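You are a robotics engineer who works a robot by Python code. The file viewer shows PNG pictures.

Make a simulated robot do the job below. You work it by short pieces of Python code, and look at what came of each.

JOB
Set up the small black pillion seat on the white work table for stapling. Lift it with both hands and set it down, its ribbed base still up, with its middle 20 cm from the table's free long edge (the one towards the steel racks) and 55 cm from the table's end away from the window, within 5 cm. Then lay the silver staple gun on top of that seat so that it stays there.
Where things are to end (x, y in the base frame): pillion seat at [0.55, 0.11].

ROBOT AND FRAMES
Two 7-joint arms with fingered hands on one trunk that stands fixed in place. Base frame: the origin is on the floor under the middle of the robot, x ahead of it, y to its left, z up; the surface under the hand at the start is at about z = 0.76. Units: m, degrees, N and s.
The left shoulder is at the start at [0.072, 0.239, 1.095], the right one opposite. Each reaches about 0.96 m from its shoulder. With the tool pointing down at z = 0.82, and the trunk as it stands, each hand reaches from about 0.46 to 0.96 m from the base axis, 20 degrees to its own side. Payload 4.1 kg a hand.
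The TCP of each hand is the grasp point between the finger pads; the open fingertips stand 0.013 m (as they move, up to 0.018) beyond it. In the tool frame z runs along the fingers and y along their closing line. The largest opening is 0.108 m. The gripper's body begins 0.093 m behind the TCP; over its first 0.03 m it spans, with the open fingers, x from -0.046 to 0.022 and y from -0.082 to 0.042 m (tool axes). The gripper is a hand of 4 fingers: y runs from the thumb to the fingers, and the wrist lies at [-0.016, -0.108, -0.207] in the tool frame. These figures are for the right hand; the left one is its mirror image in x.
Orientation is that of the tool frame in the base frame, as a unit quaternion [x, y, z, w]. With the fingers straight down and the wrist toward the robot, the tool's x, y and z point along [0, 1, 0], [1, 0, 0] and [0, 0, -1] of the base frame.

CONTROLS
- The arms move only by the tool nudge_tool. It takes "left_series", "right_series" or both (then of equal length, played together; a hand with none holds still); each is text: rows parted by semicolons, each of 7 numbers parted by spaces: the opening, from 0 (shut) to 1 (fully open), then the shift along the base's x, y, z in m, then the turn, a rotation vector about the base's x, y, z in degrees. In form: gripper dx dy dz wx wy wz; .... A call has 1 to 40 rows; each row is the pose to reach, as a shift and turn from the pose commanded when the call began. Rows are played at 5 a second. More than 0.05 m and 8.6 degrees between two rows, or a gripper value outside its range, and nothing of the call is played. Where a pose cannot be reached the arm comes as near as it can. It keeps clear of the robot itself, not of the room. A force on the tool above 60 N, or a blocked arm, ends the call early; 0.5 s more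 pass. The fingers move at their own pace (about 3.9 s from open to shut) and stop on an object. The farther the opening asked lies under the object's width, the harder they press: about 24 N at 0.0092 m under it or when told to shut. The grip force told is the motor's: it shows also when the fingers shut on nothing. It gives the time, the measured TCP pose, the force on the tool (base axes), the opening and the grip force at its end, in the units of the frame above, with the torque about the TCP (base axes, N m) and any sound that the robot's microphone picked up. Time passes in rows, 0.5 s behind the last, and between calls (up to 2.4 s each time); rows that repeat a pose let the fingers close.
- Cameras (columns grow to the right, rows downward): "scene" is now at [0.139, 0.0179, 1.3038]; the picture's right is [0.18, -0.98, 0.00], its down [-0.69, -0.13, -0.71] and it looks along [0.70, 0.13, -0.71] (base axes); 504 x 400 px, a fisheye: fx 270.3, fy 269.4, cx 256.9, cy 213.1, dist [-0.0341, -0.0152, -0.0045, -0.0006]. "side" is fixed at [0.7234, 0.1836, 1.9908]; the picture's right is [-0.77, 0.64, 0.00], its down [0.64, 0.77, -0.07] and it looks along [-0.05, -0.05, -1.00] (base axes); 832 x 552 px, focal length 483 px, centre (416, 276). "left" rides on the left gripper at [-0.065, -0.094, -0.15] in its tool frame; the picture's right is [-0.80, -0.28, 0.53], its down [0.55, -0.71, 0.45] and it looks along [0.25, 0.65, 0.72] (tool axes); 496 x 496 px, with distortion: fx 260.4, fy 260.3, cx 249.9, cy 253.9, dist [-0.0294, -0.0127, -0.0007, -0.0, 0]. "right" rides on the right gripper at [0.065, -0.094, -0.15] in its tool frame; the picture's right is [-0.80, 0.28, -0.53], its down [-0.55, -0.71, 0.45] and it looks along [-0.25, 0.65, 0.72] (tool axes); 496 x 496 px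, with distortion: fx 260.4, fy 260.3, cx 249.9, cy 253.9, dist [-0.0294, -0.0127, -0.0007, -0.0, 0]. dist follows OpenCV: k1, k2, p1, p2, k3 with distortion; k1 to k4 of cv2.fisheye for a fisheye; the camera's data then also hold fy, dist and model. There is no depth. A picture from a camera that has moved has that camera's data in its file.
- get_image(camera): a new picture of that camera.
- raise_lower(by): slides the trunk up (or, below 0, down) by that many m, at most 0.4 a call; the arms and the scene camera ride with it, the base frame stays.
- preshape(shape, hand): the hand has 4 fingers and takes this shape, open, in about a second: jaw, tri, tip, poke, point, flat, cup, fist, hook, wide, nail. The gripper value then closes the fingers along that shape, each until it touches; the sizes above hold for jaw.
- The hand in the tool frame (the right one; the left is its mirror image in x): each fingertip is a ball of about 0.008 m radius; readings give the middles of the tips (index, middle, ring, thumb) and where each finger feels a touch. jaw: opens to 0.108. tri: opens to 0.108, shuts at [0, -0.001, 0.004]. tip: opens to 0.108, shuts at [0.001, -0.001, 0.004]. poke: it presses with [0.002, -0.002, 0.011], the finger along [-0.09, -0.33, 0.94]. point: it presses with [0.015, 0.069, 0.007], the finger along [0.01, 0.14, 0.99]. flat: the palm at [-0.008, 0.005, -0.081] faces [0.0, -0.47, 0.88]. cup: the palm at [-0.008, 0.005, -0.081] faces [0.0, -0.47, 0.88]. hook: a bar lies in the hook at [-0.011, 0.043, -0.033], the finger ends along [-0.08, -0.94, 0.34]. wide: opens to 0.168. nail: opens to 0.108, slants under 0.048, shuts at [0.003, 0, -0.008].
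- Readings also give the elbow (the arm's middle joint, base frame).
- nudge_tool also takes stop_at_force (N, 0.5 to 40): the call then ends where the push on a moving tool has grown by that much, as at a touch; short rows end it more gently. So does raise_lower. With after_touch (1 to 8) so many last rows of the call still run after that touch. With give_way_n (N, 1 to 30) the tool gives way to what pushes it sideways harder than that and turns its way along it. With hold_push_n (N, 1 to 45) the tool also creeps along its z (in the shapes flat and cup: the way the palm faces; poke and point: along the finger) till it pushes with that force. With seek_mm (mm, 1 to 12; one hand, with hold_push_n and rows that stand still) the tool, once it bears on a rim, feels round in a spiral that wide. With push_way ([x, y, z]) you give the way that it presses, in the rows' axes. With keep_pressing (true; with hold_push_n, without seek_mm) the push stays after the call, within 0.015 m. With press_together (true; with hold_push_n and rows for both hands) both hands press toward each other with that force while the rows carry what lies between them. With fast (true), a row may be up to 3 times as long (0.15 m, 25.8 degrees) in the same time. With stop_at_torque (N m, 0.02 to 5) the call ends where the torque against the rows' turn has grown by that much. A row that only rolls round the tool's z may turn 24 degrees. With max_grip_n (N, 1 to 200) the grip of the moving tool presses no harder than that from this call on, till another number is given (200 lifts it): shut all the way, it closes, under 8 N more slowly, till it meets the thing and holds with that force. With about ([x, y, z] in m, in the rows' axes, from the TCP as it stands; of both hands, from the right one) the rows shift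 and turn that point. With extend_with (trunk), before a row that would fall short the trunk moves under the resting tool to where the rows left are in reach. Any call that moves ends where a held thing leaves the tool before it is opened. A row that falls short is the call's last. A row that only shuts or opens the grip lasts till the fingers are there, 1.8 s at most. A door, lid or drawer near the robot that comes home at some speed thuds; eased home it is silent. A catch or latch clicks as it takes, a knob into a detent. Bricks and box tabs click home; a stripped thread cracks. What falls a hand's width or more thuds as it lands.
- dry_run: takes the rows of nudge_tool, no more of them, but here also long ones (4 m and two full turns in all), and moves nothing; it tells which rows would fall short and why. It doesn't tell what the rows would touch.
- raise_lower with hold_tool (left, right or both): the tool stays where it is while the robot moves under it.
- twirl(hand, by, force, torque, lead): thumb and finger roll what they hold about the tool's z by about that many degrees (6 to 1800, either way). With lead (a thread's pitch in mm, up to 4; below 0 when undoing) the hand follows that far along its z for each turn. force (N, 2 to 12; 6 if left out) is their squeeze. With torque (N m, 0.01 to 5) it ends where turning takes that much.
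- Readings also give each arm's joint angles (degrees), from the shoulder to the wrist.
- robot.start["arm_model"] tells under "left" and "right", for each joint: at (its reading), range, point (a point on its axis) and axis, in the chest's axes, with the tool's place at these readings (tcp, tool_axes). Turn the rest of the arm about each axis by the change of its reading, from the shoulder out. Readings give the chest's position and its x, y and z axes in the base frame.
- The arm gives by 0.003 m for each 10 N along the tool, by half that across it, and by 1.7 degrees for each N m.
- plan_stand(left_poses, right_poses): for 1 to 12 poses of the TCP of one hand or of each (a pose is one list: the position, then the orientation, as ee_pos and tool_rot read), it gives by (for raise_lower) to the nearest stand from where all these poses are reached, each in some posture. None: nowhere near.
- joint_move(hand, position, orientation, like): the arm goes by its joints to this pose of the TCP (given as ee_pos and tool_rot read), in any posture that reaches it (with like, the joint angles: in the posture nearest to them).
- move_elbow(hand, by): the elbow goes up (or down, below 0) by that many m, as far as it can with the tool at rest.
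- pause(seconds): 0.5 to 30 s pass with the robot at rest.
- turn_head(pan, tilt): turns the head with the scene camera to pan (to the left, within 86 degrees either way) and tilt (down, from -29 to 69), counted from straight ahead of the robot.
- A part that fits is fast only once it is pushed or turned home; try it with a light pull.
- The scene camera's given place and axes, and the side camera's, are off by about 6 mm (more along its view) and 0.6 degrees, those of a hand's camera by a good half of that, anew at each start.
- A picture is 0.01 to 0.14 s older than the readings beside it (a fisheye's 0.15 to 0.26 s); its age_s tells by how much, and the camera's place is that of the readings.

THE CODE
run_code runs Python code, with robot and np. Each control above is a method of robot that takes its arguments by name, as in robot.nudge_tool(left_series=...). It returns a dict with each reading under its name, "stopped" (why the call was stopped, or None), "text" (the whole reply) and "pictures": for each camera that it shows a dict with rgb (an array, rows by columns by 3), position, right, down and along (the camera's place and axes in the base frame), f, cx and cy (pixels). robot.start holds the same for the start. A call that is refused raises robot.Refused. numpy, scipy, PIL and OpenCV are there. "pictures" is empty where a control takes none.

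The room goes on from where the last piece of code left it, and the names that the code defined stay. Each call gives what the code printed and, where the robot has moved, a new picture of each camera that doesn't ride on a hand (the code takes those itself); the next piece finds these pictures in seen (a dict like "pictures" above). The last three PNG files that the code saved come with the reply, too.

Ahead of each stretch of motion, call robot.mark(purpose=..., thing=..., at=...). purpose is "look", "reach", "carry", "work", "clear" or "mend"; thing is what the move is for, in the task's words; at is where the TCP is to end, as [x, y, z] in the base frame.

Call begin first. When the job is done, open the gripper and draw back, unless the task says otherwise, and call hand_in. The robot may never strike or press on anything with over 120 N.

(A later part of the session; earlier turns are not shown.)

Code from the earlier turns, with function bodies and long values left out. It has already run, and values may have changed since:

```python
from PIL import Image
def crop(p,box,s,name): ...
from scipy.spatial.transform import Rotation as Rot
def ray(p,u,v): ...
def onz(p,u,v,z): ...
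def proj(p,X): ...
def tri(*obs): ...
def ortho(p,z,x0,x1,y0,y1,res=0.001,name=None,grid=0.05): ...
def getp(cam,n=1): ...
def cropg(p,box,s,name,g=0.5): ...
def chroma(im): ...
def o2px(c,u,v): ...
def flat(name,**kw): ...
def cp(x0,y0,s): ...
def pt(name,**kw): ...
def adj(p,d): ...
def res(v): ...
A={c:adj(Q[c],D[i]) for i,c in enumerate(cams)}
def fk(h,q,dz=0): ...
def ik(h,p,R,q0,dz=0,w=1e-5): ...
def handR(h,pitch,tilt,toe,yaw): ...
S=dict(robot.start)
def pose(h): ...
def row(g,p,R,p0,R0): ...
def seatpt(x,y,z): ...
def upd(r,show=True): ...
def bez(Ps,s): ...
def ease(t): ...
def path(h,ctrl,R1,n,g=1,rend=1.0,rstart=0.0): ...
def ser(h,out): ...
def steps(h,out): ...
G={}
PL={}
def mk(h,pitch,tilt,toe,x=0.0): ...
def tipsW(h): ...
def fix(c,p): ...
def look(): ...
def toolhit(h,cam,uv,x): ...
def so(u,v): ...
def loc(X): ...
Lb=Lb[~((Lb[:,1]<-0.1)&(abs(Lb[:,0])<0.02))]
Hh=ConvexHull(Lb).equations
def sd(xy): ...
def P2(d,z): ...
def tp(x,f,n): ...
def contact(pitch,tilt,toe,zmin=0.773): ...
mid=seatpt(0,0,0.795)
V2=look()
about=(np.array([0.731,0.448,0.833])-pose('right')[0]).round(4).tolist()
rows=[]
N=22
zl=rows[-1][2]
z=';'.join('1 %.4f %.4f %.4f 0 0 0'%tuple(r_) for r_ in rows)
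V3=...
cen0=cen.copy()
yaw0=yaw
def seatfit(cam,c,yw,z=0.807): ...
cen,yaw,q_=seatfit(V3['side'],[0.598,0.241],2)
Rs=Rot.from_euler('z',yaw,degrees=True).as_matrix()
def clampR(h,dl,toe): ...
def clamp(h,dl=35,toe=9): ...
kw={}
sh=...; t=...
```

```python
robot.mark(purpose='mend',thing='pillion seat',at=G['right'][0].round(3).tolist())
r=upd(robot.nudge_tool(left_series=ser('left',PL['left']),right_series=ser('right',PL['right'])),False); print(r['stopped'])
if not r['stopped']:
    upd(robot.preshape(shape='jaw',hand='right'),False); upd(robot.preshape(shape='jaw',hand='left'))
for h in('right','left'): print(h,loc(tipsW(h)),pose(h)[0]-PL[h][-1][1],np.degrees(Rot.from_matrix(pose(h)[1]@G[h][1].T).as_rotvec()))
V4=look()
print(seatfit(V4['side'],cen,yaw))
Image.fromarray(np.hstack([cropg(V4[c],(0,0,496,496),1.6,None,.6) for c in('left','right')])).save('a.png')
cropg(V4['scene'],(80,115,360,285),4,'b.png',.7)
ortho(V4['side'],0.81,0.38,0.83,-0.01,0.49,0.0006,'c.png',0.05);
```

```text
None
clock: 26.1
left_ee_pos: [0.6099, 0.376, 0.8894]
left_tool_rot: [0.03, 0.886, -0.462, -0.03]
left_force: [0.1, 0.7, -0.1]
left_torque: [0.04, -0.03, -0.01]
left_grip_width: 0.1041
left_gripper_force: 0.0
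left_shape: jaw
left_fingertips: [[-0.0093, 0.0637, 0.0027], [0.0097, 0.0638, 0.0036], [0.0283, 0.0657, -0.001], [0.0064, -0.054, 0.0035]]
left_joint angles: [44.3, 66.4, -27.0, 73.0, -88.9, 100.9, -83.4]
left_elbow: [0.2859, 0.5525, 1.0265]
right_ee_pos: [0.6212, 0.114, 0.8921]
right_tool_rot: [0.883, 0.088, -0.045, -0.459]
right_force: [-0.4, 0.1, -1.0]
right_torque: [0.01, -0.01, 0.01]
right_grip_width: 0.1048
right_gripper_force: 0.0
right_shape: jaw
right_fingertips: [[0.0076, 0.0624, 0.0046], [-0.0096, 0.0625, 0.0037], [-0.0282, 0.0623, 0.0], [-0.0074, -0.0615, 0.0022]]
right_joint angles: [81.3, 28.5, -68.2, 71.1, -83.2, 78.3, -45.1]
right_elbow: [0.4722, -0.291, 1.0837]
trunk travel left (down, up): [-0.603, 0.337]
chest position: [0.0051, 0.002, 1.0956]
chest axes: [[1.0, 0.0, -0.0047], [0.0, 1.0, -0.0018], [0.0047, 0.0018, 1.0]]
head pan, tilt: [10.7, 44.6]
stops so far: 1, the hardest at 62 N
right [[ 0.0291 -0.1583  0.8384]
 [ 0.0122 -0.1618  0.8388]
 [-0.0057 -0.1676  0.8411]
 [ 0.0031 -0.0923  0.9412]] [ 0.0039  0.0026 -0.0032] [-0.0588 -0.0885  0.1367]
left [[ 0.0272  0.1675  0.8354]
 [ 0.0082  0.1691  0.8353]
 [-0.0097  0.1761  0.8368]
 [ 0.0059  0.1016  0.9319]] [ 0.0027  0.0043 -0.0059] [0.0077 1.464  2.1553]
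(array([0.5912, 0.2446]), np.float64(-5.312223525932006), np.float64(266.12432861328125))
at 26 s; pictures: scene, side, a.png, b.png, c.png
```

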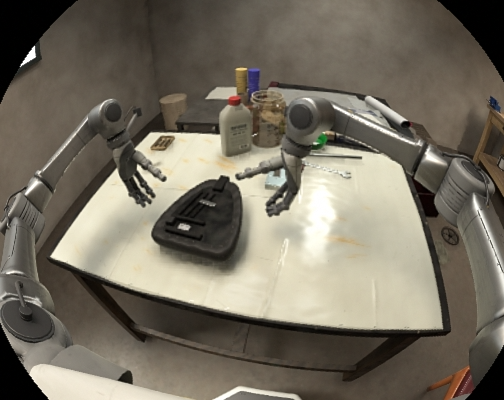

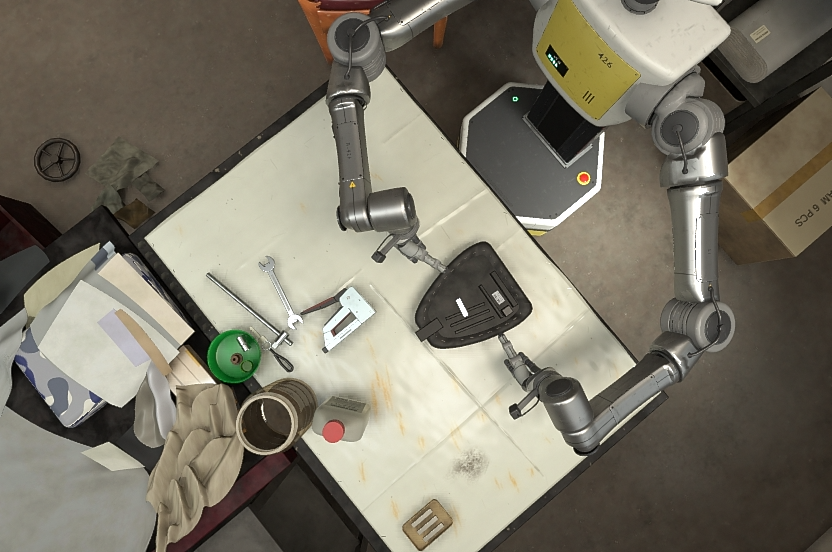

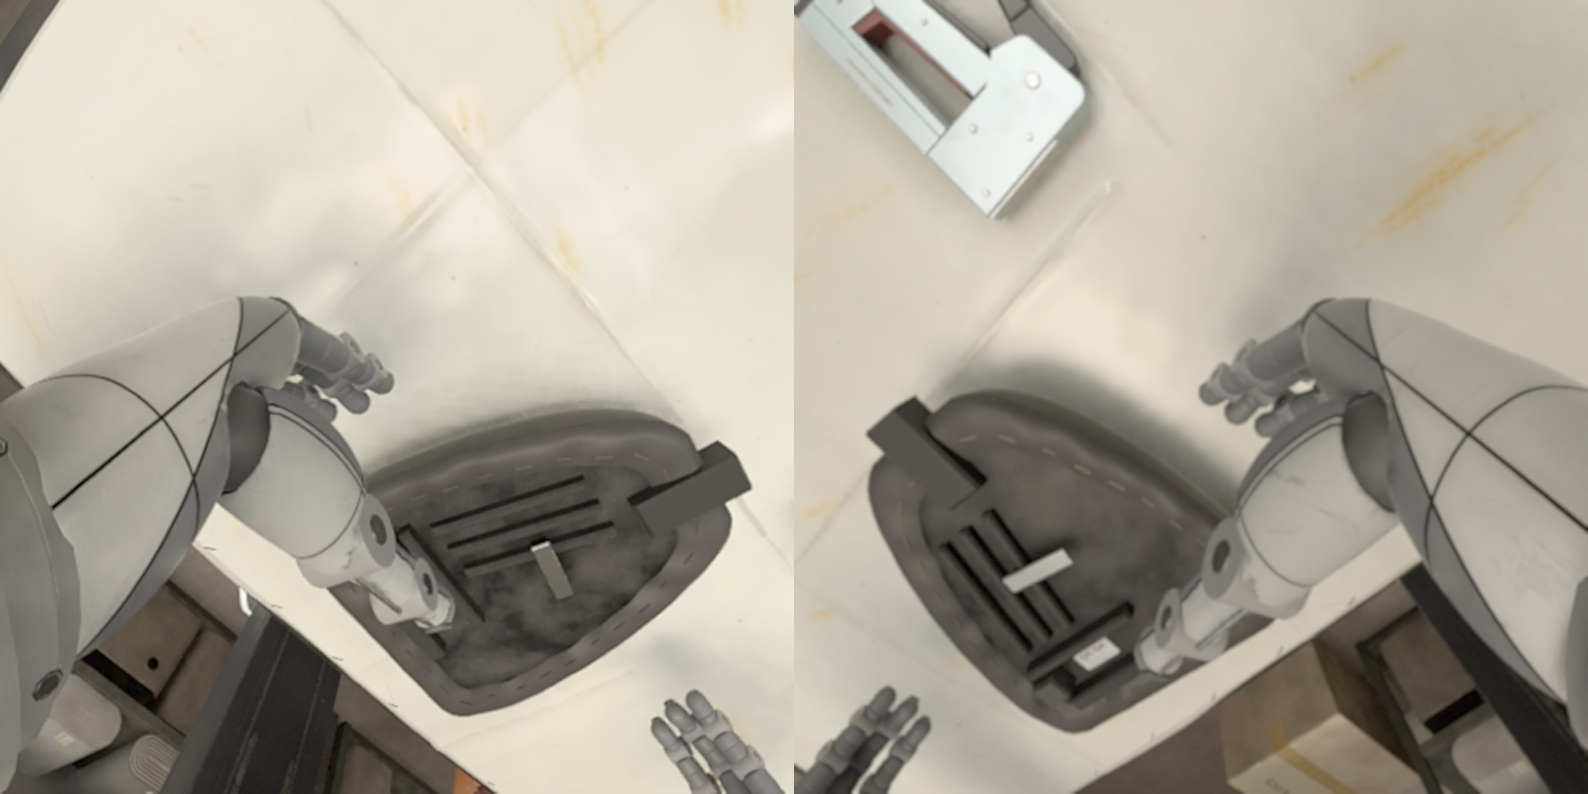

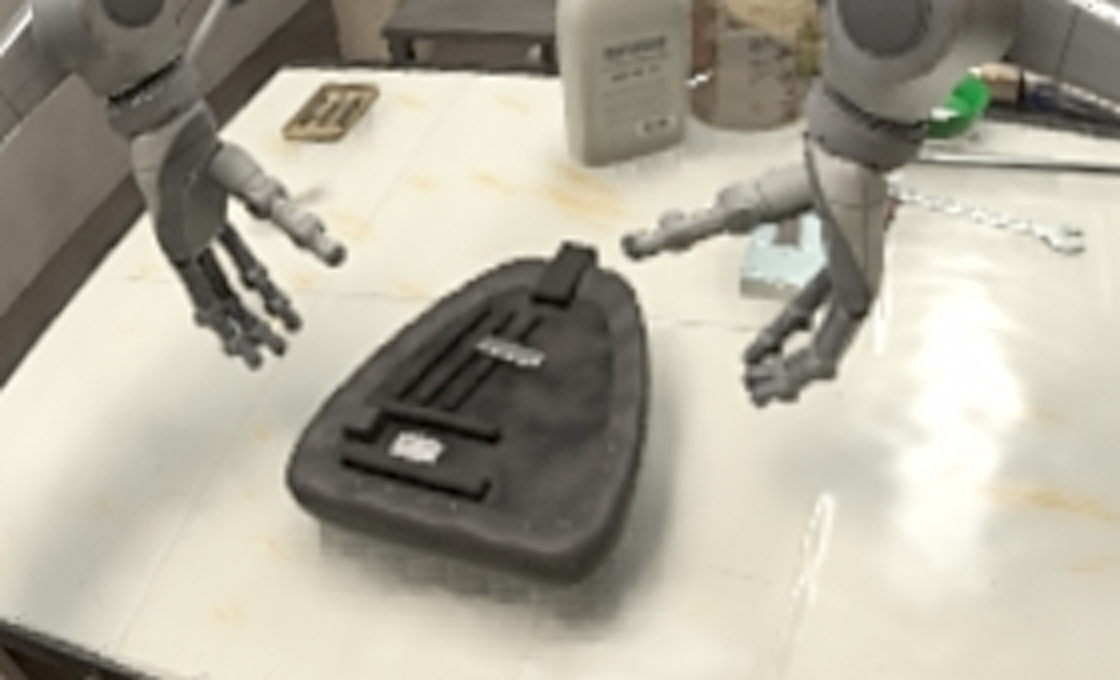

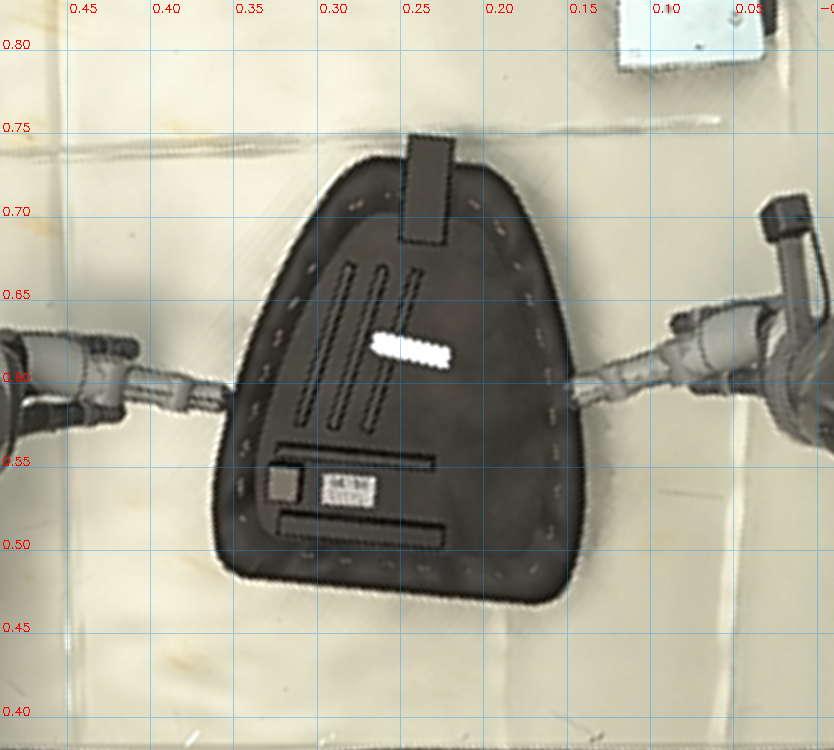

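```python
cen,yaw,_=seatfit(V4['side'],cen,yaw); Rs=Rot.from_euler('z',yaw,degrees=True).as_matrix()
l16=cp(0,0,1.6); r16=lambda u,v:l16(u-794,v)
for n,l,r_ in[('latchL',(541,546),(1008,586)),('latchR',(563,596),(1068,555)),('tongueFL',(719,441),(867,435)),('tongueFR',(751,487),(899,404)),('barR',(443,657),None),('ribR',(483,617),(1130,604))]:
    if r_: X,e=tri((V4['left'],*l16(*l)),(V4['right'],*r16(*r_))); print(n,X,loc(X),e)
def toolyz(h,cam,uv,x):
    p,R=pose(h); o,d=ray(cam,*uv); o=R.T@(o-p); d=R.T@d; return o+d*(x-o[0])/d[0]
s4=cp(80,115,4)
for n,uv in[('tip',(758,395)),('dip',(790,385)),('pip',(822,366)),('mcp',(855,315))]: print(n,toolyz('right',V4['scene'],s4(*uv),-0.029))
for n,uv in[('tip',(1210,391)),('dip',(1226,372)),('pip',(1250,353))]: print(n,toolyz('right',V4['right'],r16(*uv),0.008 if n=='tip' else 0.016))
cropg(V4['right'],(235,180,345,290),8,'a.png',.7)
cropg(V4['scene'],(225,140,315,225),10,'b.png',.7)
ortho(V4['right'],0.781,0.75,0.97,-0.04,0.16,0.00025,'c.png',0.02);
```

```text
latchL [0.6242 0.2638 0.831 ] [0.0311 0.0222 0.831 ] [0.0007, 0.0007]
latchR [0.6125 0.2202 0.8289] [ 0.0234 -0.0223  0.8289] [0.0, 0.0]
tongueFL [0.7458 0.25   0.8177] [0.1534 0.0197 0.8177] [0.0015, 0.0015]
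tongueFR [0.7439 0.2158 0.8243] [ 0.1547 -0.0145  0.8243] [0.0006, 0.0006]
ribR [0.5521 0.2274 0.8188] [-0.0374 -0.0207  0.8188] [0.0017, 0.0017]
tip [-0.029   0.0589  0.0005]
dip [-0.029   0.063  -0.0199]
pip [-0.029   0.0607 -0.0439]
mcp [-0.029   0.0372 -0.0802]
tip [0.008  0.0628 0.0015]
dip [ 0.016   0.0469 -0.03  ]
pip [ 0.016   0.0453 -0.0477]
at 26 s; pictures: a.png, b.png, c.png
```

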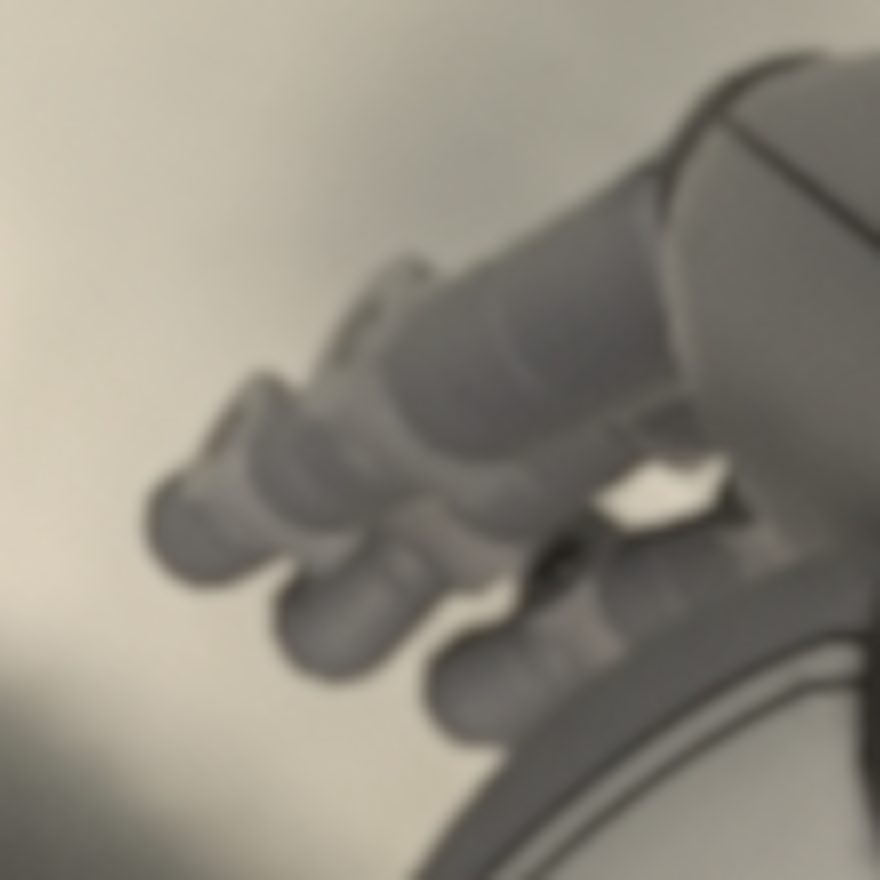

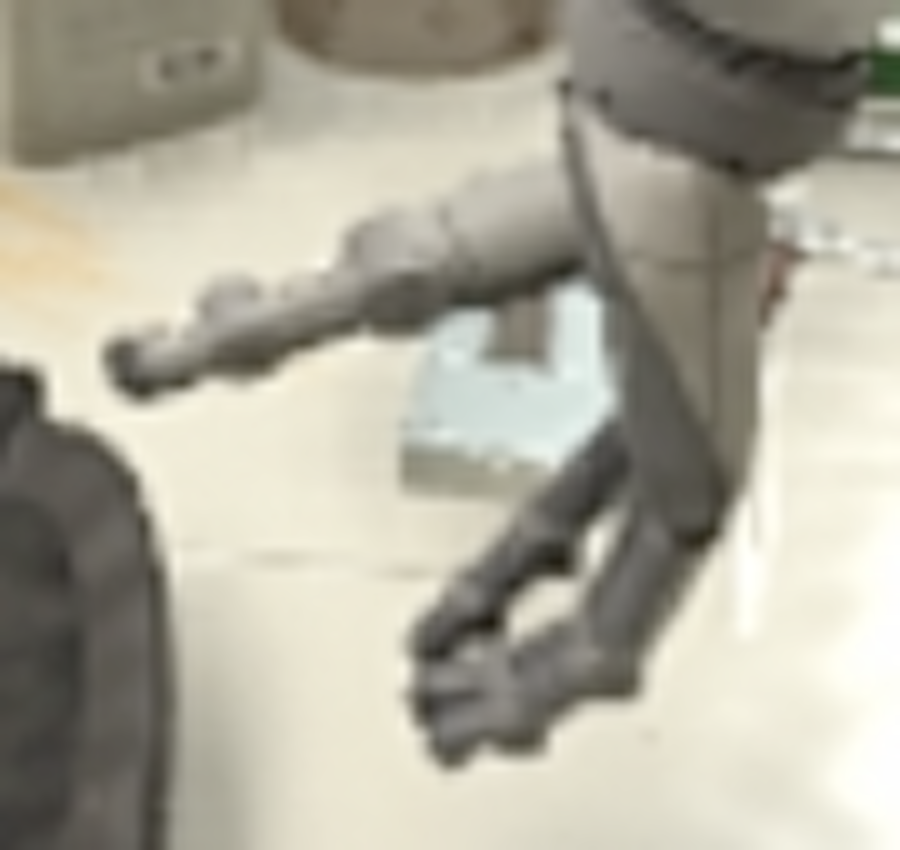

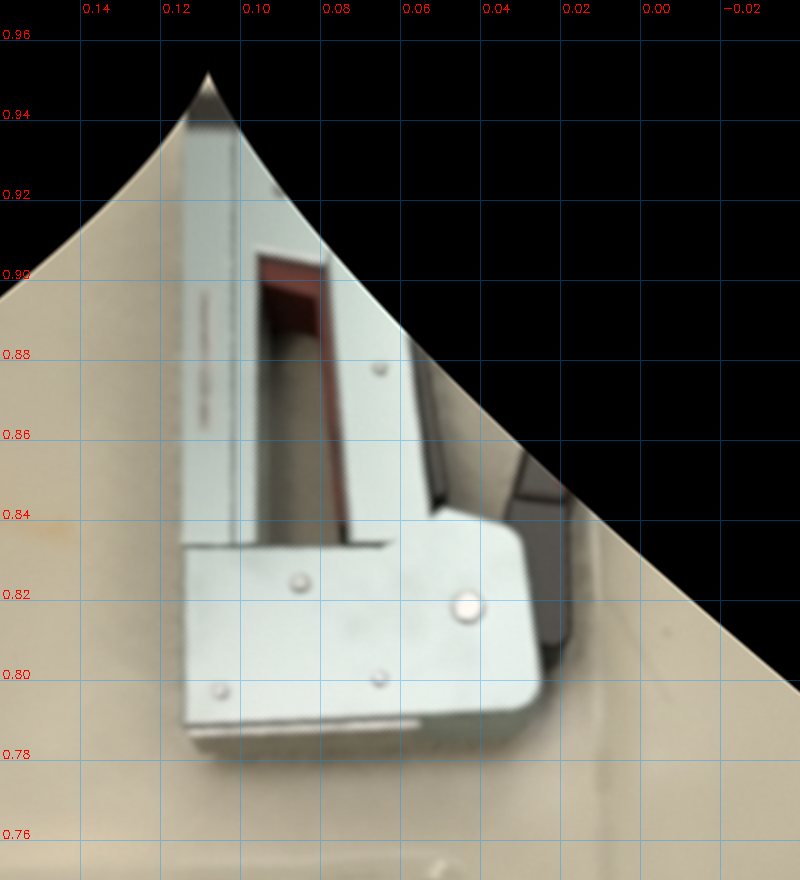

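```python
def clamp(h,dl=35,toe=8):
    s=-1 if h=='right' else 1
    R=clampR(h,dl,toe); return seatpt(0.0,s*0.098,0.781)-R@[s*0.01,0.028,0.004],R
for h in('right','left'):
    p,R=G[h]=clamp(h)
    PL[h]=path(h,[p-0.065*R[:,2],p-0.008*R[:,2]+[0,0,.001]],R,13,g=0.52,rend=0.6); print(h,p,steps(h,PL[h]),[round(x[1][2],3) for x in PL[h]])
robot.mark(purpose='mend',thing='pillion seat',at=G['right'][0].round(3).tolist())
r=upd(robot.nudge_tool(left_series=ser('left',PL['left']),right_series=ser('right',PL['right'])))
for h in('right','left'): print(h,loc(tipsW(h)),pose(h)[0]-PL[h][-1][1],np.degrees(Rot.from_matrix(pose(h)[1]@G[h][1].T).as_rotvec()))
def views():
    V=look()
    Image.fromarray(np.hstack([cropg(V[c],(0,96,496,496),1.6,None,.6) for c in('left','right')])).save('a.png')
    cropg(V['scene'],(110,140,350,300),5,'b.png',.6)
    return V
V4=views(); print(seatfit(V4['side'],cen,yaw))
```

```text
right [0.5916 0.1602 0.8062] (np.float64(0.012), np.float64(1.6)) [np.float64(0.891), np.float64(0.887), np.float64(0.88), np.float64(0.872), np.float64(0.863), np.float64(0.853), np.float64(0.843), np.float64(0.834), np.float64(0.826), np.float64(0.82), np.float64(0.816), np.float64(0.813), np.float64(0.812)]
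left [0.6071 0.3274 0.8062] (np.float64(0.011), np.float64(1.7)) [np.float64(0.888), np.float64(0.884), np.float64(0.877), np.float64(0.869), np.float64(0.859), np.float64(0.85), np.float64(0.84), np.float64(0.832), np.float64(0.825), np.float64(0.819), np.float64(0.815), np.float64(0.813), np.float64(0.812)]
clock: 29.1
left_ee_pos: [0.6078, 0.3333, 0.8097]
left_tool_rot: [0.099, 0.881, -0.459, -0.055]
left_force: [-0.2, -1.0, 1.3]
left_torque: [0.03, 0.01, -0.02]
left_grip_width: 0.0564
left_gripper_force: 0.1
left_shape: jaw
left_fingertips: [[-0.0084, 0.0343, 0.0043], [0.0094, 0.0358, 0.0039], [0.0277, 0.0359, 0.0002], [0.003, -0.0363, 0.003]]
left_joint angles: [41.2, 59.9, -29.8, 73.3, -93.7, 95.8, -90.2]
left_elbow: [0.2957, 0.5356, 0.9801]
right_ee_pos: [0.5922, 0.1531, 0.8112]
right_tool_rot: [0.887, 0.023, -0.013, -0.461]
right_force: [0.0, -0.4, 1.3]
right_torque: [-0.01, -0.03, 0.0]
right_grip_width: 0.0558
right_gripper_force: 0.0
right_shape: jaw
right_fingertips: [[0.0082, 0.0353, 0.0035], [-0.0108, 0.0348, 0.0043], [-0.0275, 0.036, -0.0001], [-0.003, -0.0356, 0.0033]]
right_joint angles: [77.0, 23.6, -72.6, 74.4, -90.9, 70.0, -30.1]
right_elbow: [0.4663, -0.2701, 1.0408]
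left joints allow a turn about the tool's z of: [70.0, -60.0]
right joints allow a turn about the tool's z of: [360.0, -250.0]
trunk travel left (down, up): [-0.603, 0.337]
chest position: [0.005, 0.0019, 1.0955]
chest axes: [[1.0, 0.0, -0.0047], [0.0, 1.0, -0.0018], [0.0047, 0.0018, 1.0]]
head pan, tilt: [10.7, 44.6]
stops so far: 1, the hardest at 62 N
right [[ 0.02   -0.107   0.7803]
 [ 0.0011 -0.1089  0.7803]
 [-0.0148 -0.1155  0.7818]
 [ 0.0032 -0.0685  0.8384]] [ 0.0003 -0.0006 -0.0006] [-0.0779  0.1026  0.3383]
left [[ 0.0186  0.1048  0.7791]
 [ 0.0011  0.1083  0.7782]
 [-0.0166  0.1138  0.7803]
 [ 0.0024  0.0672  0.8378]] [-0.0008 -0.0005 -0.0021] [0.0024 0.3542 0.3092]
(array([0.5913, 0.2446]), np.float64(-5.295311095211173), np.float64(242.07936096191406))
at 29 s; pictures: scene, side, a.png, b.png
```

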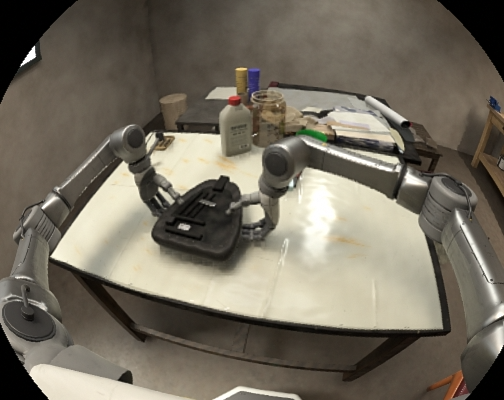

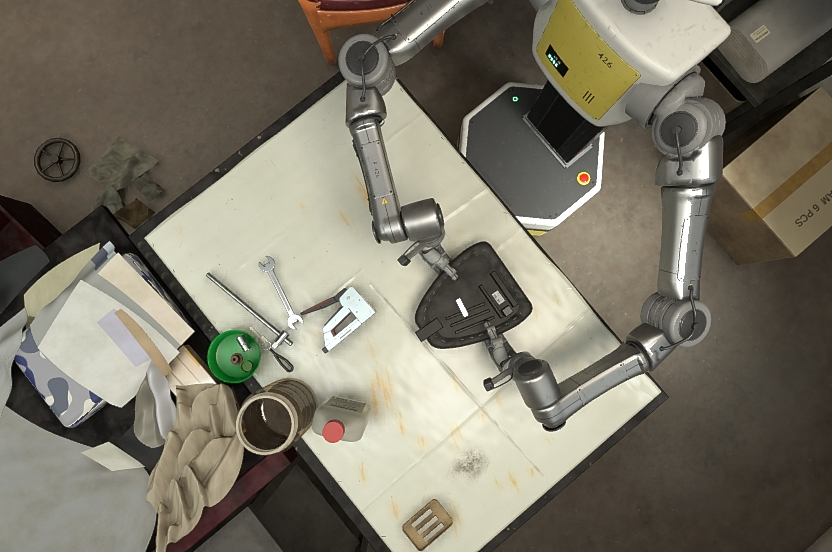

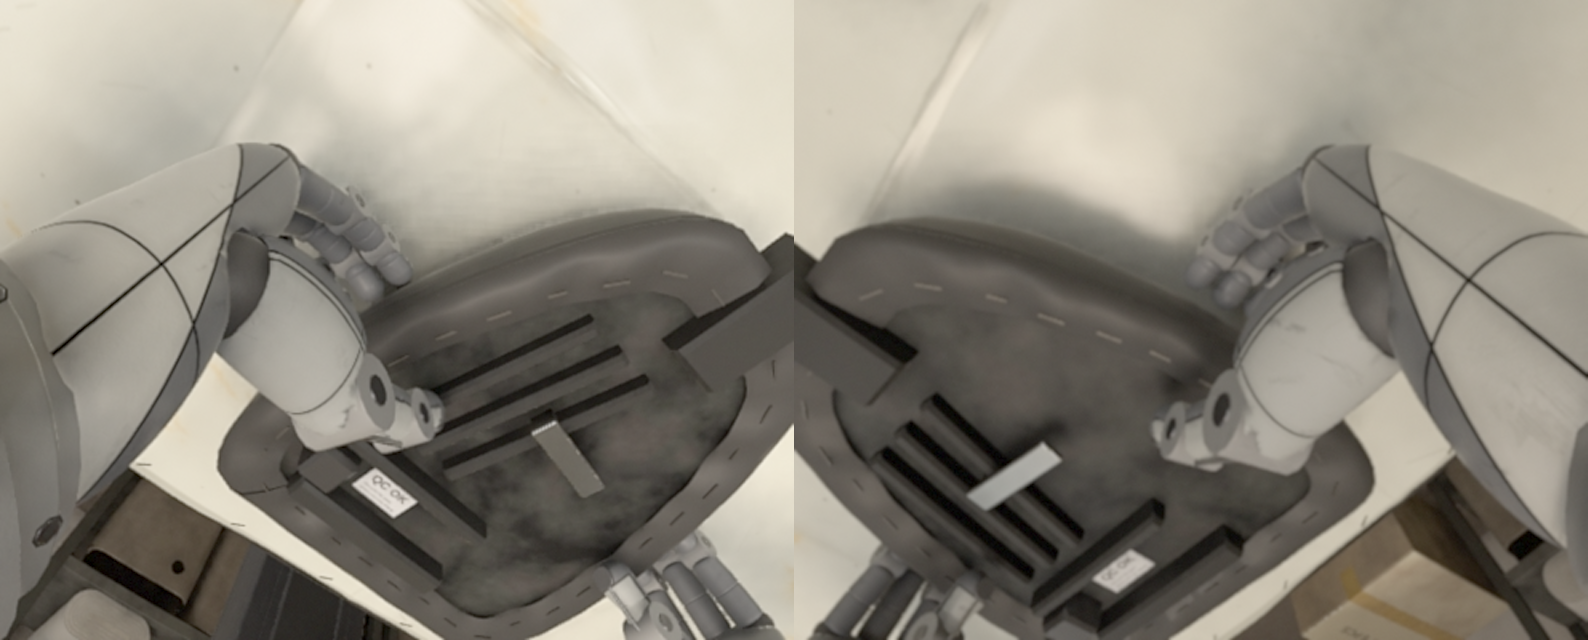

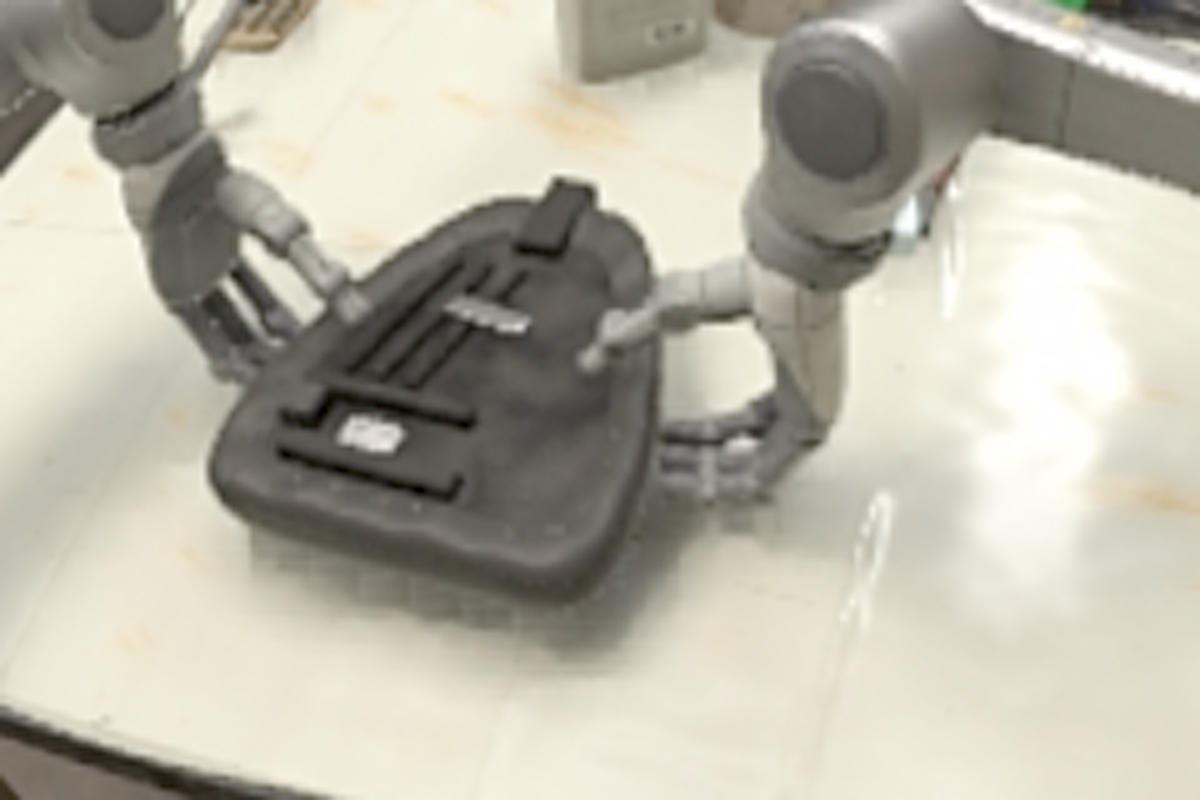

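```python
kw={}
for h,d in(('right',Rs@[0,0.012,-0.0075]),('left',Rs@[0,-0.0108,-0.0058])):
    kw[h+'_series']=';'.join('%.2f %.4f %.4f %.4f 0 0 0'%(g,*(d*k)) for g,k in[(.52,.35),(.52,.75),(.52,1),(0,1),(0,1),(0,1)])
r=upd(robot.nudge_tool(**kw,max_grip_n=14))
for h in('right','left'): print(h,loc(tipsW(h)))
V4=views(); print(seatfit(V4['side'],cen,yaw))
```

```text
clock: 31.7
left_ee_pos: [0.6075, 0.3237, 0.8066]
left_tool_rot: [0.1, 0.879, -0.462, -0.055]
left_force: [0.7, 3.8, 1.7]
left_mean force: [0.57, 2.55, 2.45]
left_torque: [-0.22, 0.03, -0.04]
left_grip_width: 0.0524
left_gripper_force: 14.4
left_shape: jaw
left_fingertips: [[-0.0087, 0.0329, 0.0039], [0.01, 0.0339, 0.0038], [0.0282, 0.0342, -0.0001], [0.0038, -0.0368, 0.0033]]
left_touch: [[-0.0079, 0.0278, 0.005], [0.0093, 0.0286, 0.0051], [0.0281, 0.0287, 0.0022], [0.0032, -0.032, 0.0058]]
left_joint angles: [41.0, 59.2, -30.1, 73.8, -93.8, 95.2, -89.4]
left_elbow: [0.2973, 0.5308, 0.9793]
right_ee_pos: [0.5928, 0.1635, 0.805]
right_tool_rot: [0.888, 0.024, -0.013, -0.46]
right_force: [0.0, -3.7, 0.5]
right_mean force: [-0.22, -2.9, -0.04]
right_torque: [0.01, -0.04, 0.02]
right_grip_width: 0.0441
right_gripper_force: 4.8
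right_shape: jaw
right_fingertips: [[0.0087, 0.0292, 0.0034], [-0.0097, 0.0325, 0.0036], [-0.0264, 0.0295, 0.0005], [-0.0019, -0.0292, 0.0028]]
right_touch: [[0.0083, 0.0245, 0.0081], [-0.0116, 0.0262, 0.0086], [-0.0285, 0.0258, 0.0044], [-0.0018, -0.0235, 0.0074]]
right_joint angles: [77.0, 21.7, -73.0, 72.5, -91.3, 69.5, -30.3]
right_elbow: [0.4642, -0.256, 1.0402]
left joints allow a turn about the tool's z of: [70.0, -60.0]
right joints allow a turn about the tool's z of: [360.0, -250.0]
trunk travel left (down, up): [-0.603, 0.337]
chest position: [0.005, 0.0019, 1.0955]
chest axes: [[1.0, 0.0, -0.0046], [0.0, 1.0, -0.0018], [0.0046, 0.0018, 1.0]]
head pan, tilt: [10.7, 44.6]
stops so far: 1, the hardest at 62 N
right [[ 0.0197 -0.0932  0.7792]
 [ 0.0018 -0.0976  0.7764]
 [-0.0146 -0.1009  0.7806]
 [ 0.0044 -0.0619  0.8272]]
left [[ 0.0195  0.0944  0.7772]
 [ 0.001   0.0976  0.7766]
 [-0.0165  0.1034  0.7786]
 [ 0.002   0.0574  0.8351]]
(array([0.591 , 0.2435]), np.float64(-5.317036372374123), np.float64(242.97930908203125))
at 32 s; pictures: scene, side, a.png, b.png
```

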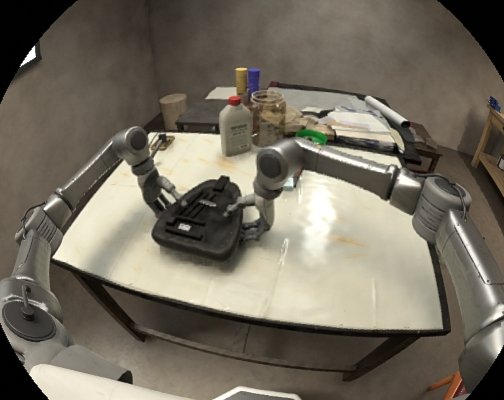

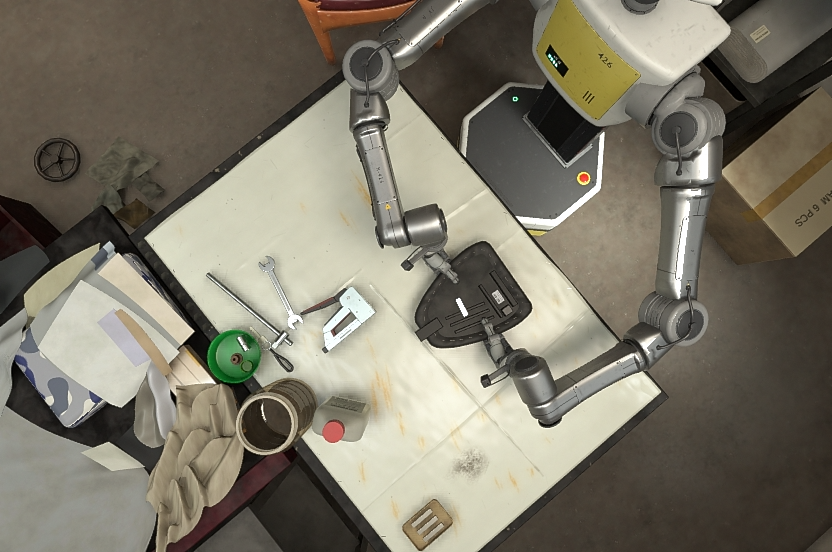

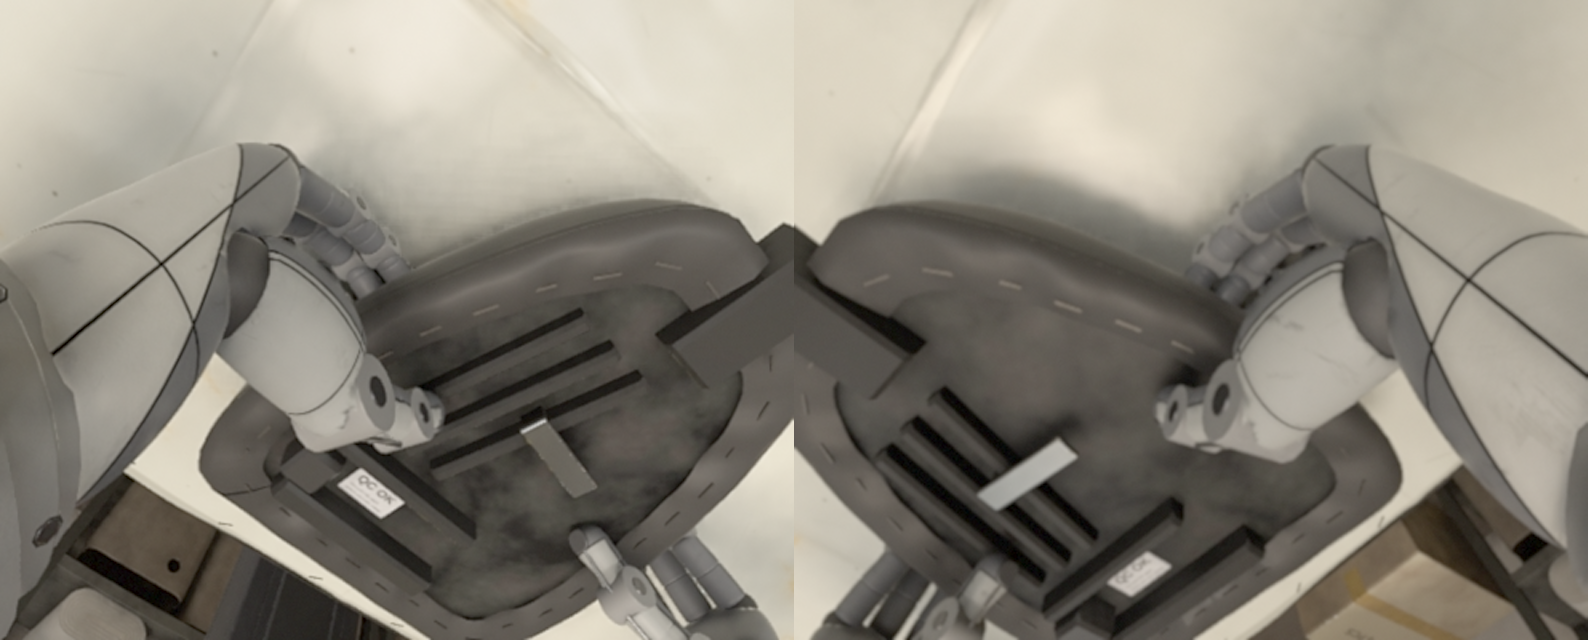

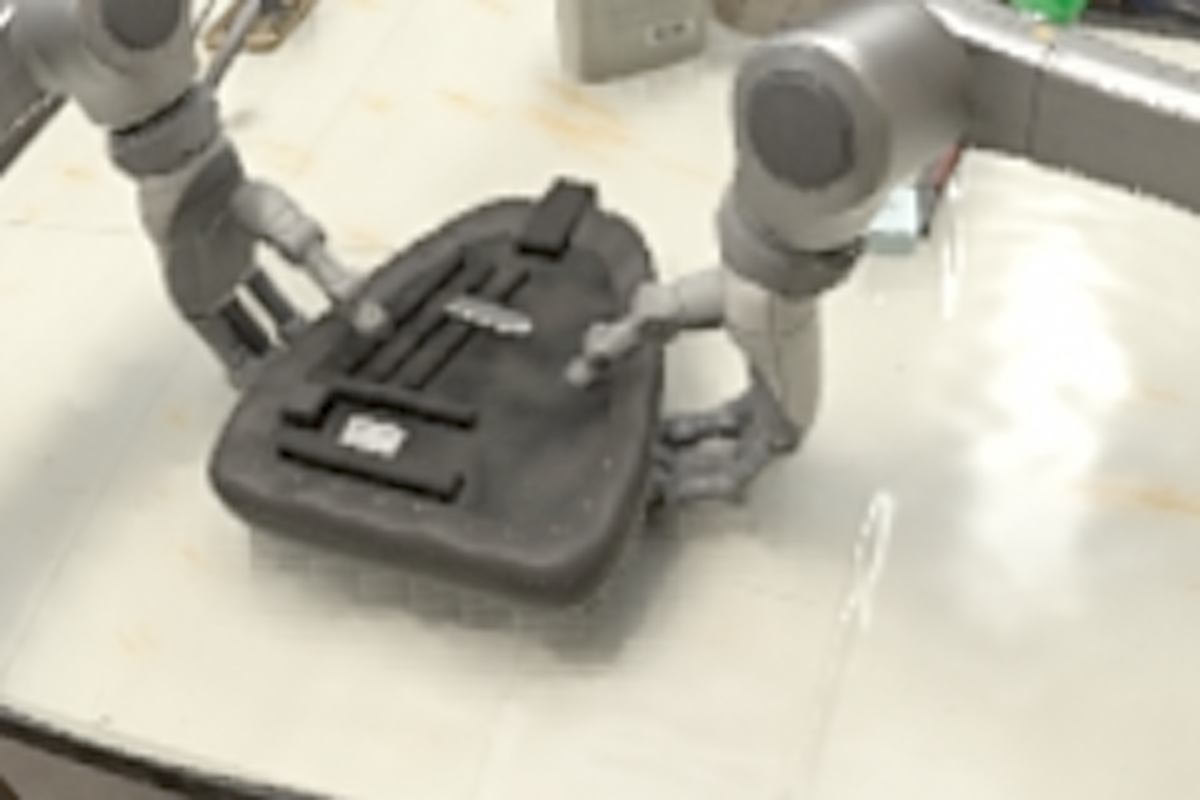

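```python
Z0={h:pose(h)[0].copy() for h in('left','right')}
kw={}
for h,s in(('right',1),('left',-1)):
    kw[h+'_series']=';'.join('0 0 %.4f %.4f 0 0 0'%(s*0.001,0.06*ease(i/9)) for i in range(1,10))
robot.mark(purpose='carry',thing='pillion seat',at=[0.55,0.03,0.805])
r=upd(robot.nudge_tool(**kw))
V4=views(); print(seatfit(V4['side'],cen,yaw,0.867))
```

```text
clock: 34.0
left_ee_pos: [0.6082, 0.3222, 0.8652]
left_tool_rot: [0.101, 0.88, -0.461, -0.057]
left_force: [0.4, 5.4, -2.6]
left_torque: [-0.09, -0.01, -0.06]
left_grip_width: 0.053
left_gripper_force: 14.1
left_shape: jaw
left_fingertips: [[-0.0094, 0.0335, 0.0048], [0.0097, 0.036, 0.0037], [0.0283, 0.0348, 0.0008], [0.0031, -0.0354, 0.0034]]
left_touch: [[-0.0079, 0.0287, 0.0052], [0.01, 0.0299, 0.005], [0.0277, 0.0302, 0.0025], [0.0032, -0.0297, 0.006]]
left_joint angles: [45.2, 61.7, -29.3, 75.7, -91.1, 99.9, -86.4]
left_elbow: [0.3038, 0.5352, 1.0057]
right_ee_pos: [0.5933, 0.1663, 0.8646]
right_tool_rot: [0.888, 0.02, -0.011, -0.46]
right_force: [-0.3, -5.1, -4.5]
right_torque: [-0.04, -0.04, 0.02]
right_grip_width: 0.0458
right_gripper_force: 4.5
right_shape: jaw
right_fingertips: [[0.0086, 0.0297, 0.0041], [-0.0103, 0.0331, 0.0042], [-0.0271, 0.0316, 0.0], [-0.0014, -0.0258, 0.0024]]
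right_touch: [[0.0082, 0.0257, 0.008], [-0.0105, 0.0281, 0.0084], [-0.0283, 0.0276, 0.004], [-0.0023, -0.0207, 0.0063]]
right_joint angles: [81.4, 23.4, -70.6, 74.6, -88.3, 73.5, -28.0]
right_elbow: [0.477, -0.2561, 1.0718]
left joints allow a turn about the tool's z of: [80.0, -70.0]
right joints allow a turn about the tool's z of: [360.0, -260.0]
trunk travel left (down, up): [-0.603, 0.337]
chest position: [0.0048, 0.0016, 1.0941]
chest axes: [[1.0, 0.0, -0.0054], [0.0, 1.0, -0.0022], [0.0054, 0.0022, 1.0]]
head pan, tilt: [10.7, 44.6]
stops so far: 1, the hardest at 62 N
(array([0.5919, 0.244 ]), np.float64(-5.6144050655508595), np.float64(257.7325134277344))
at 34 s; pictures: scene, side, a.png, b.png
```

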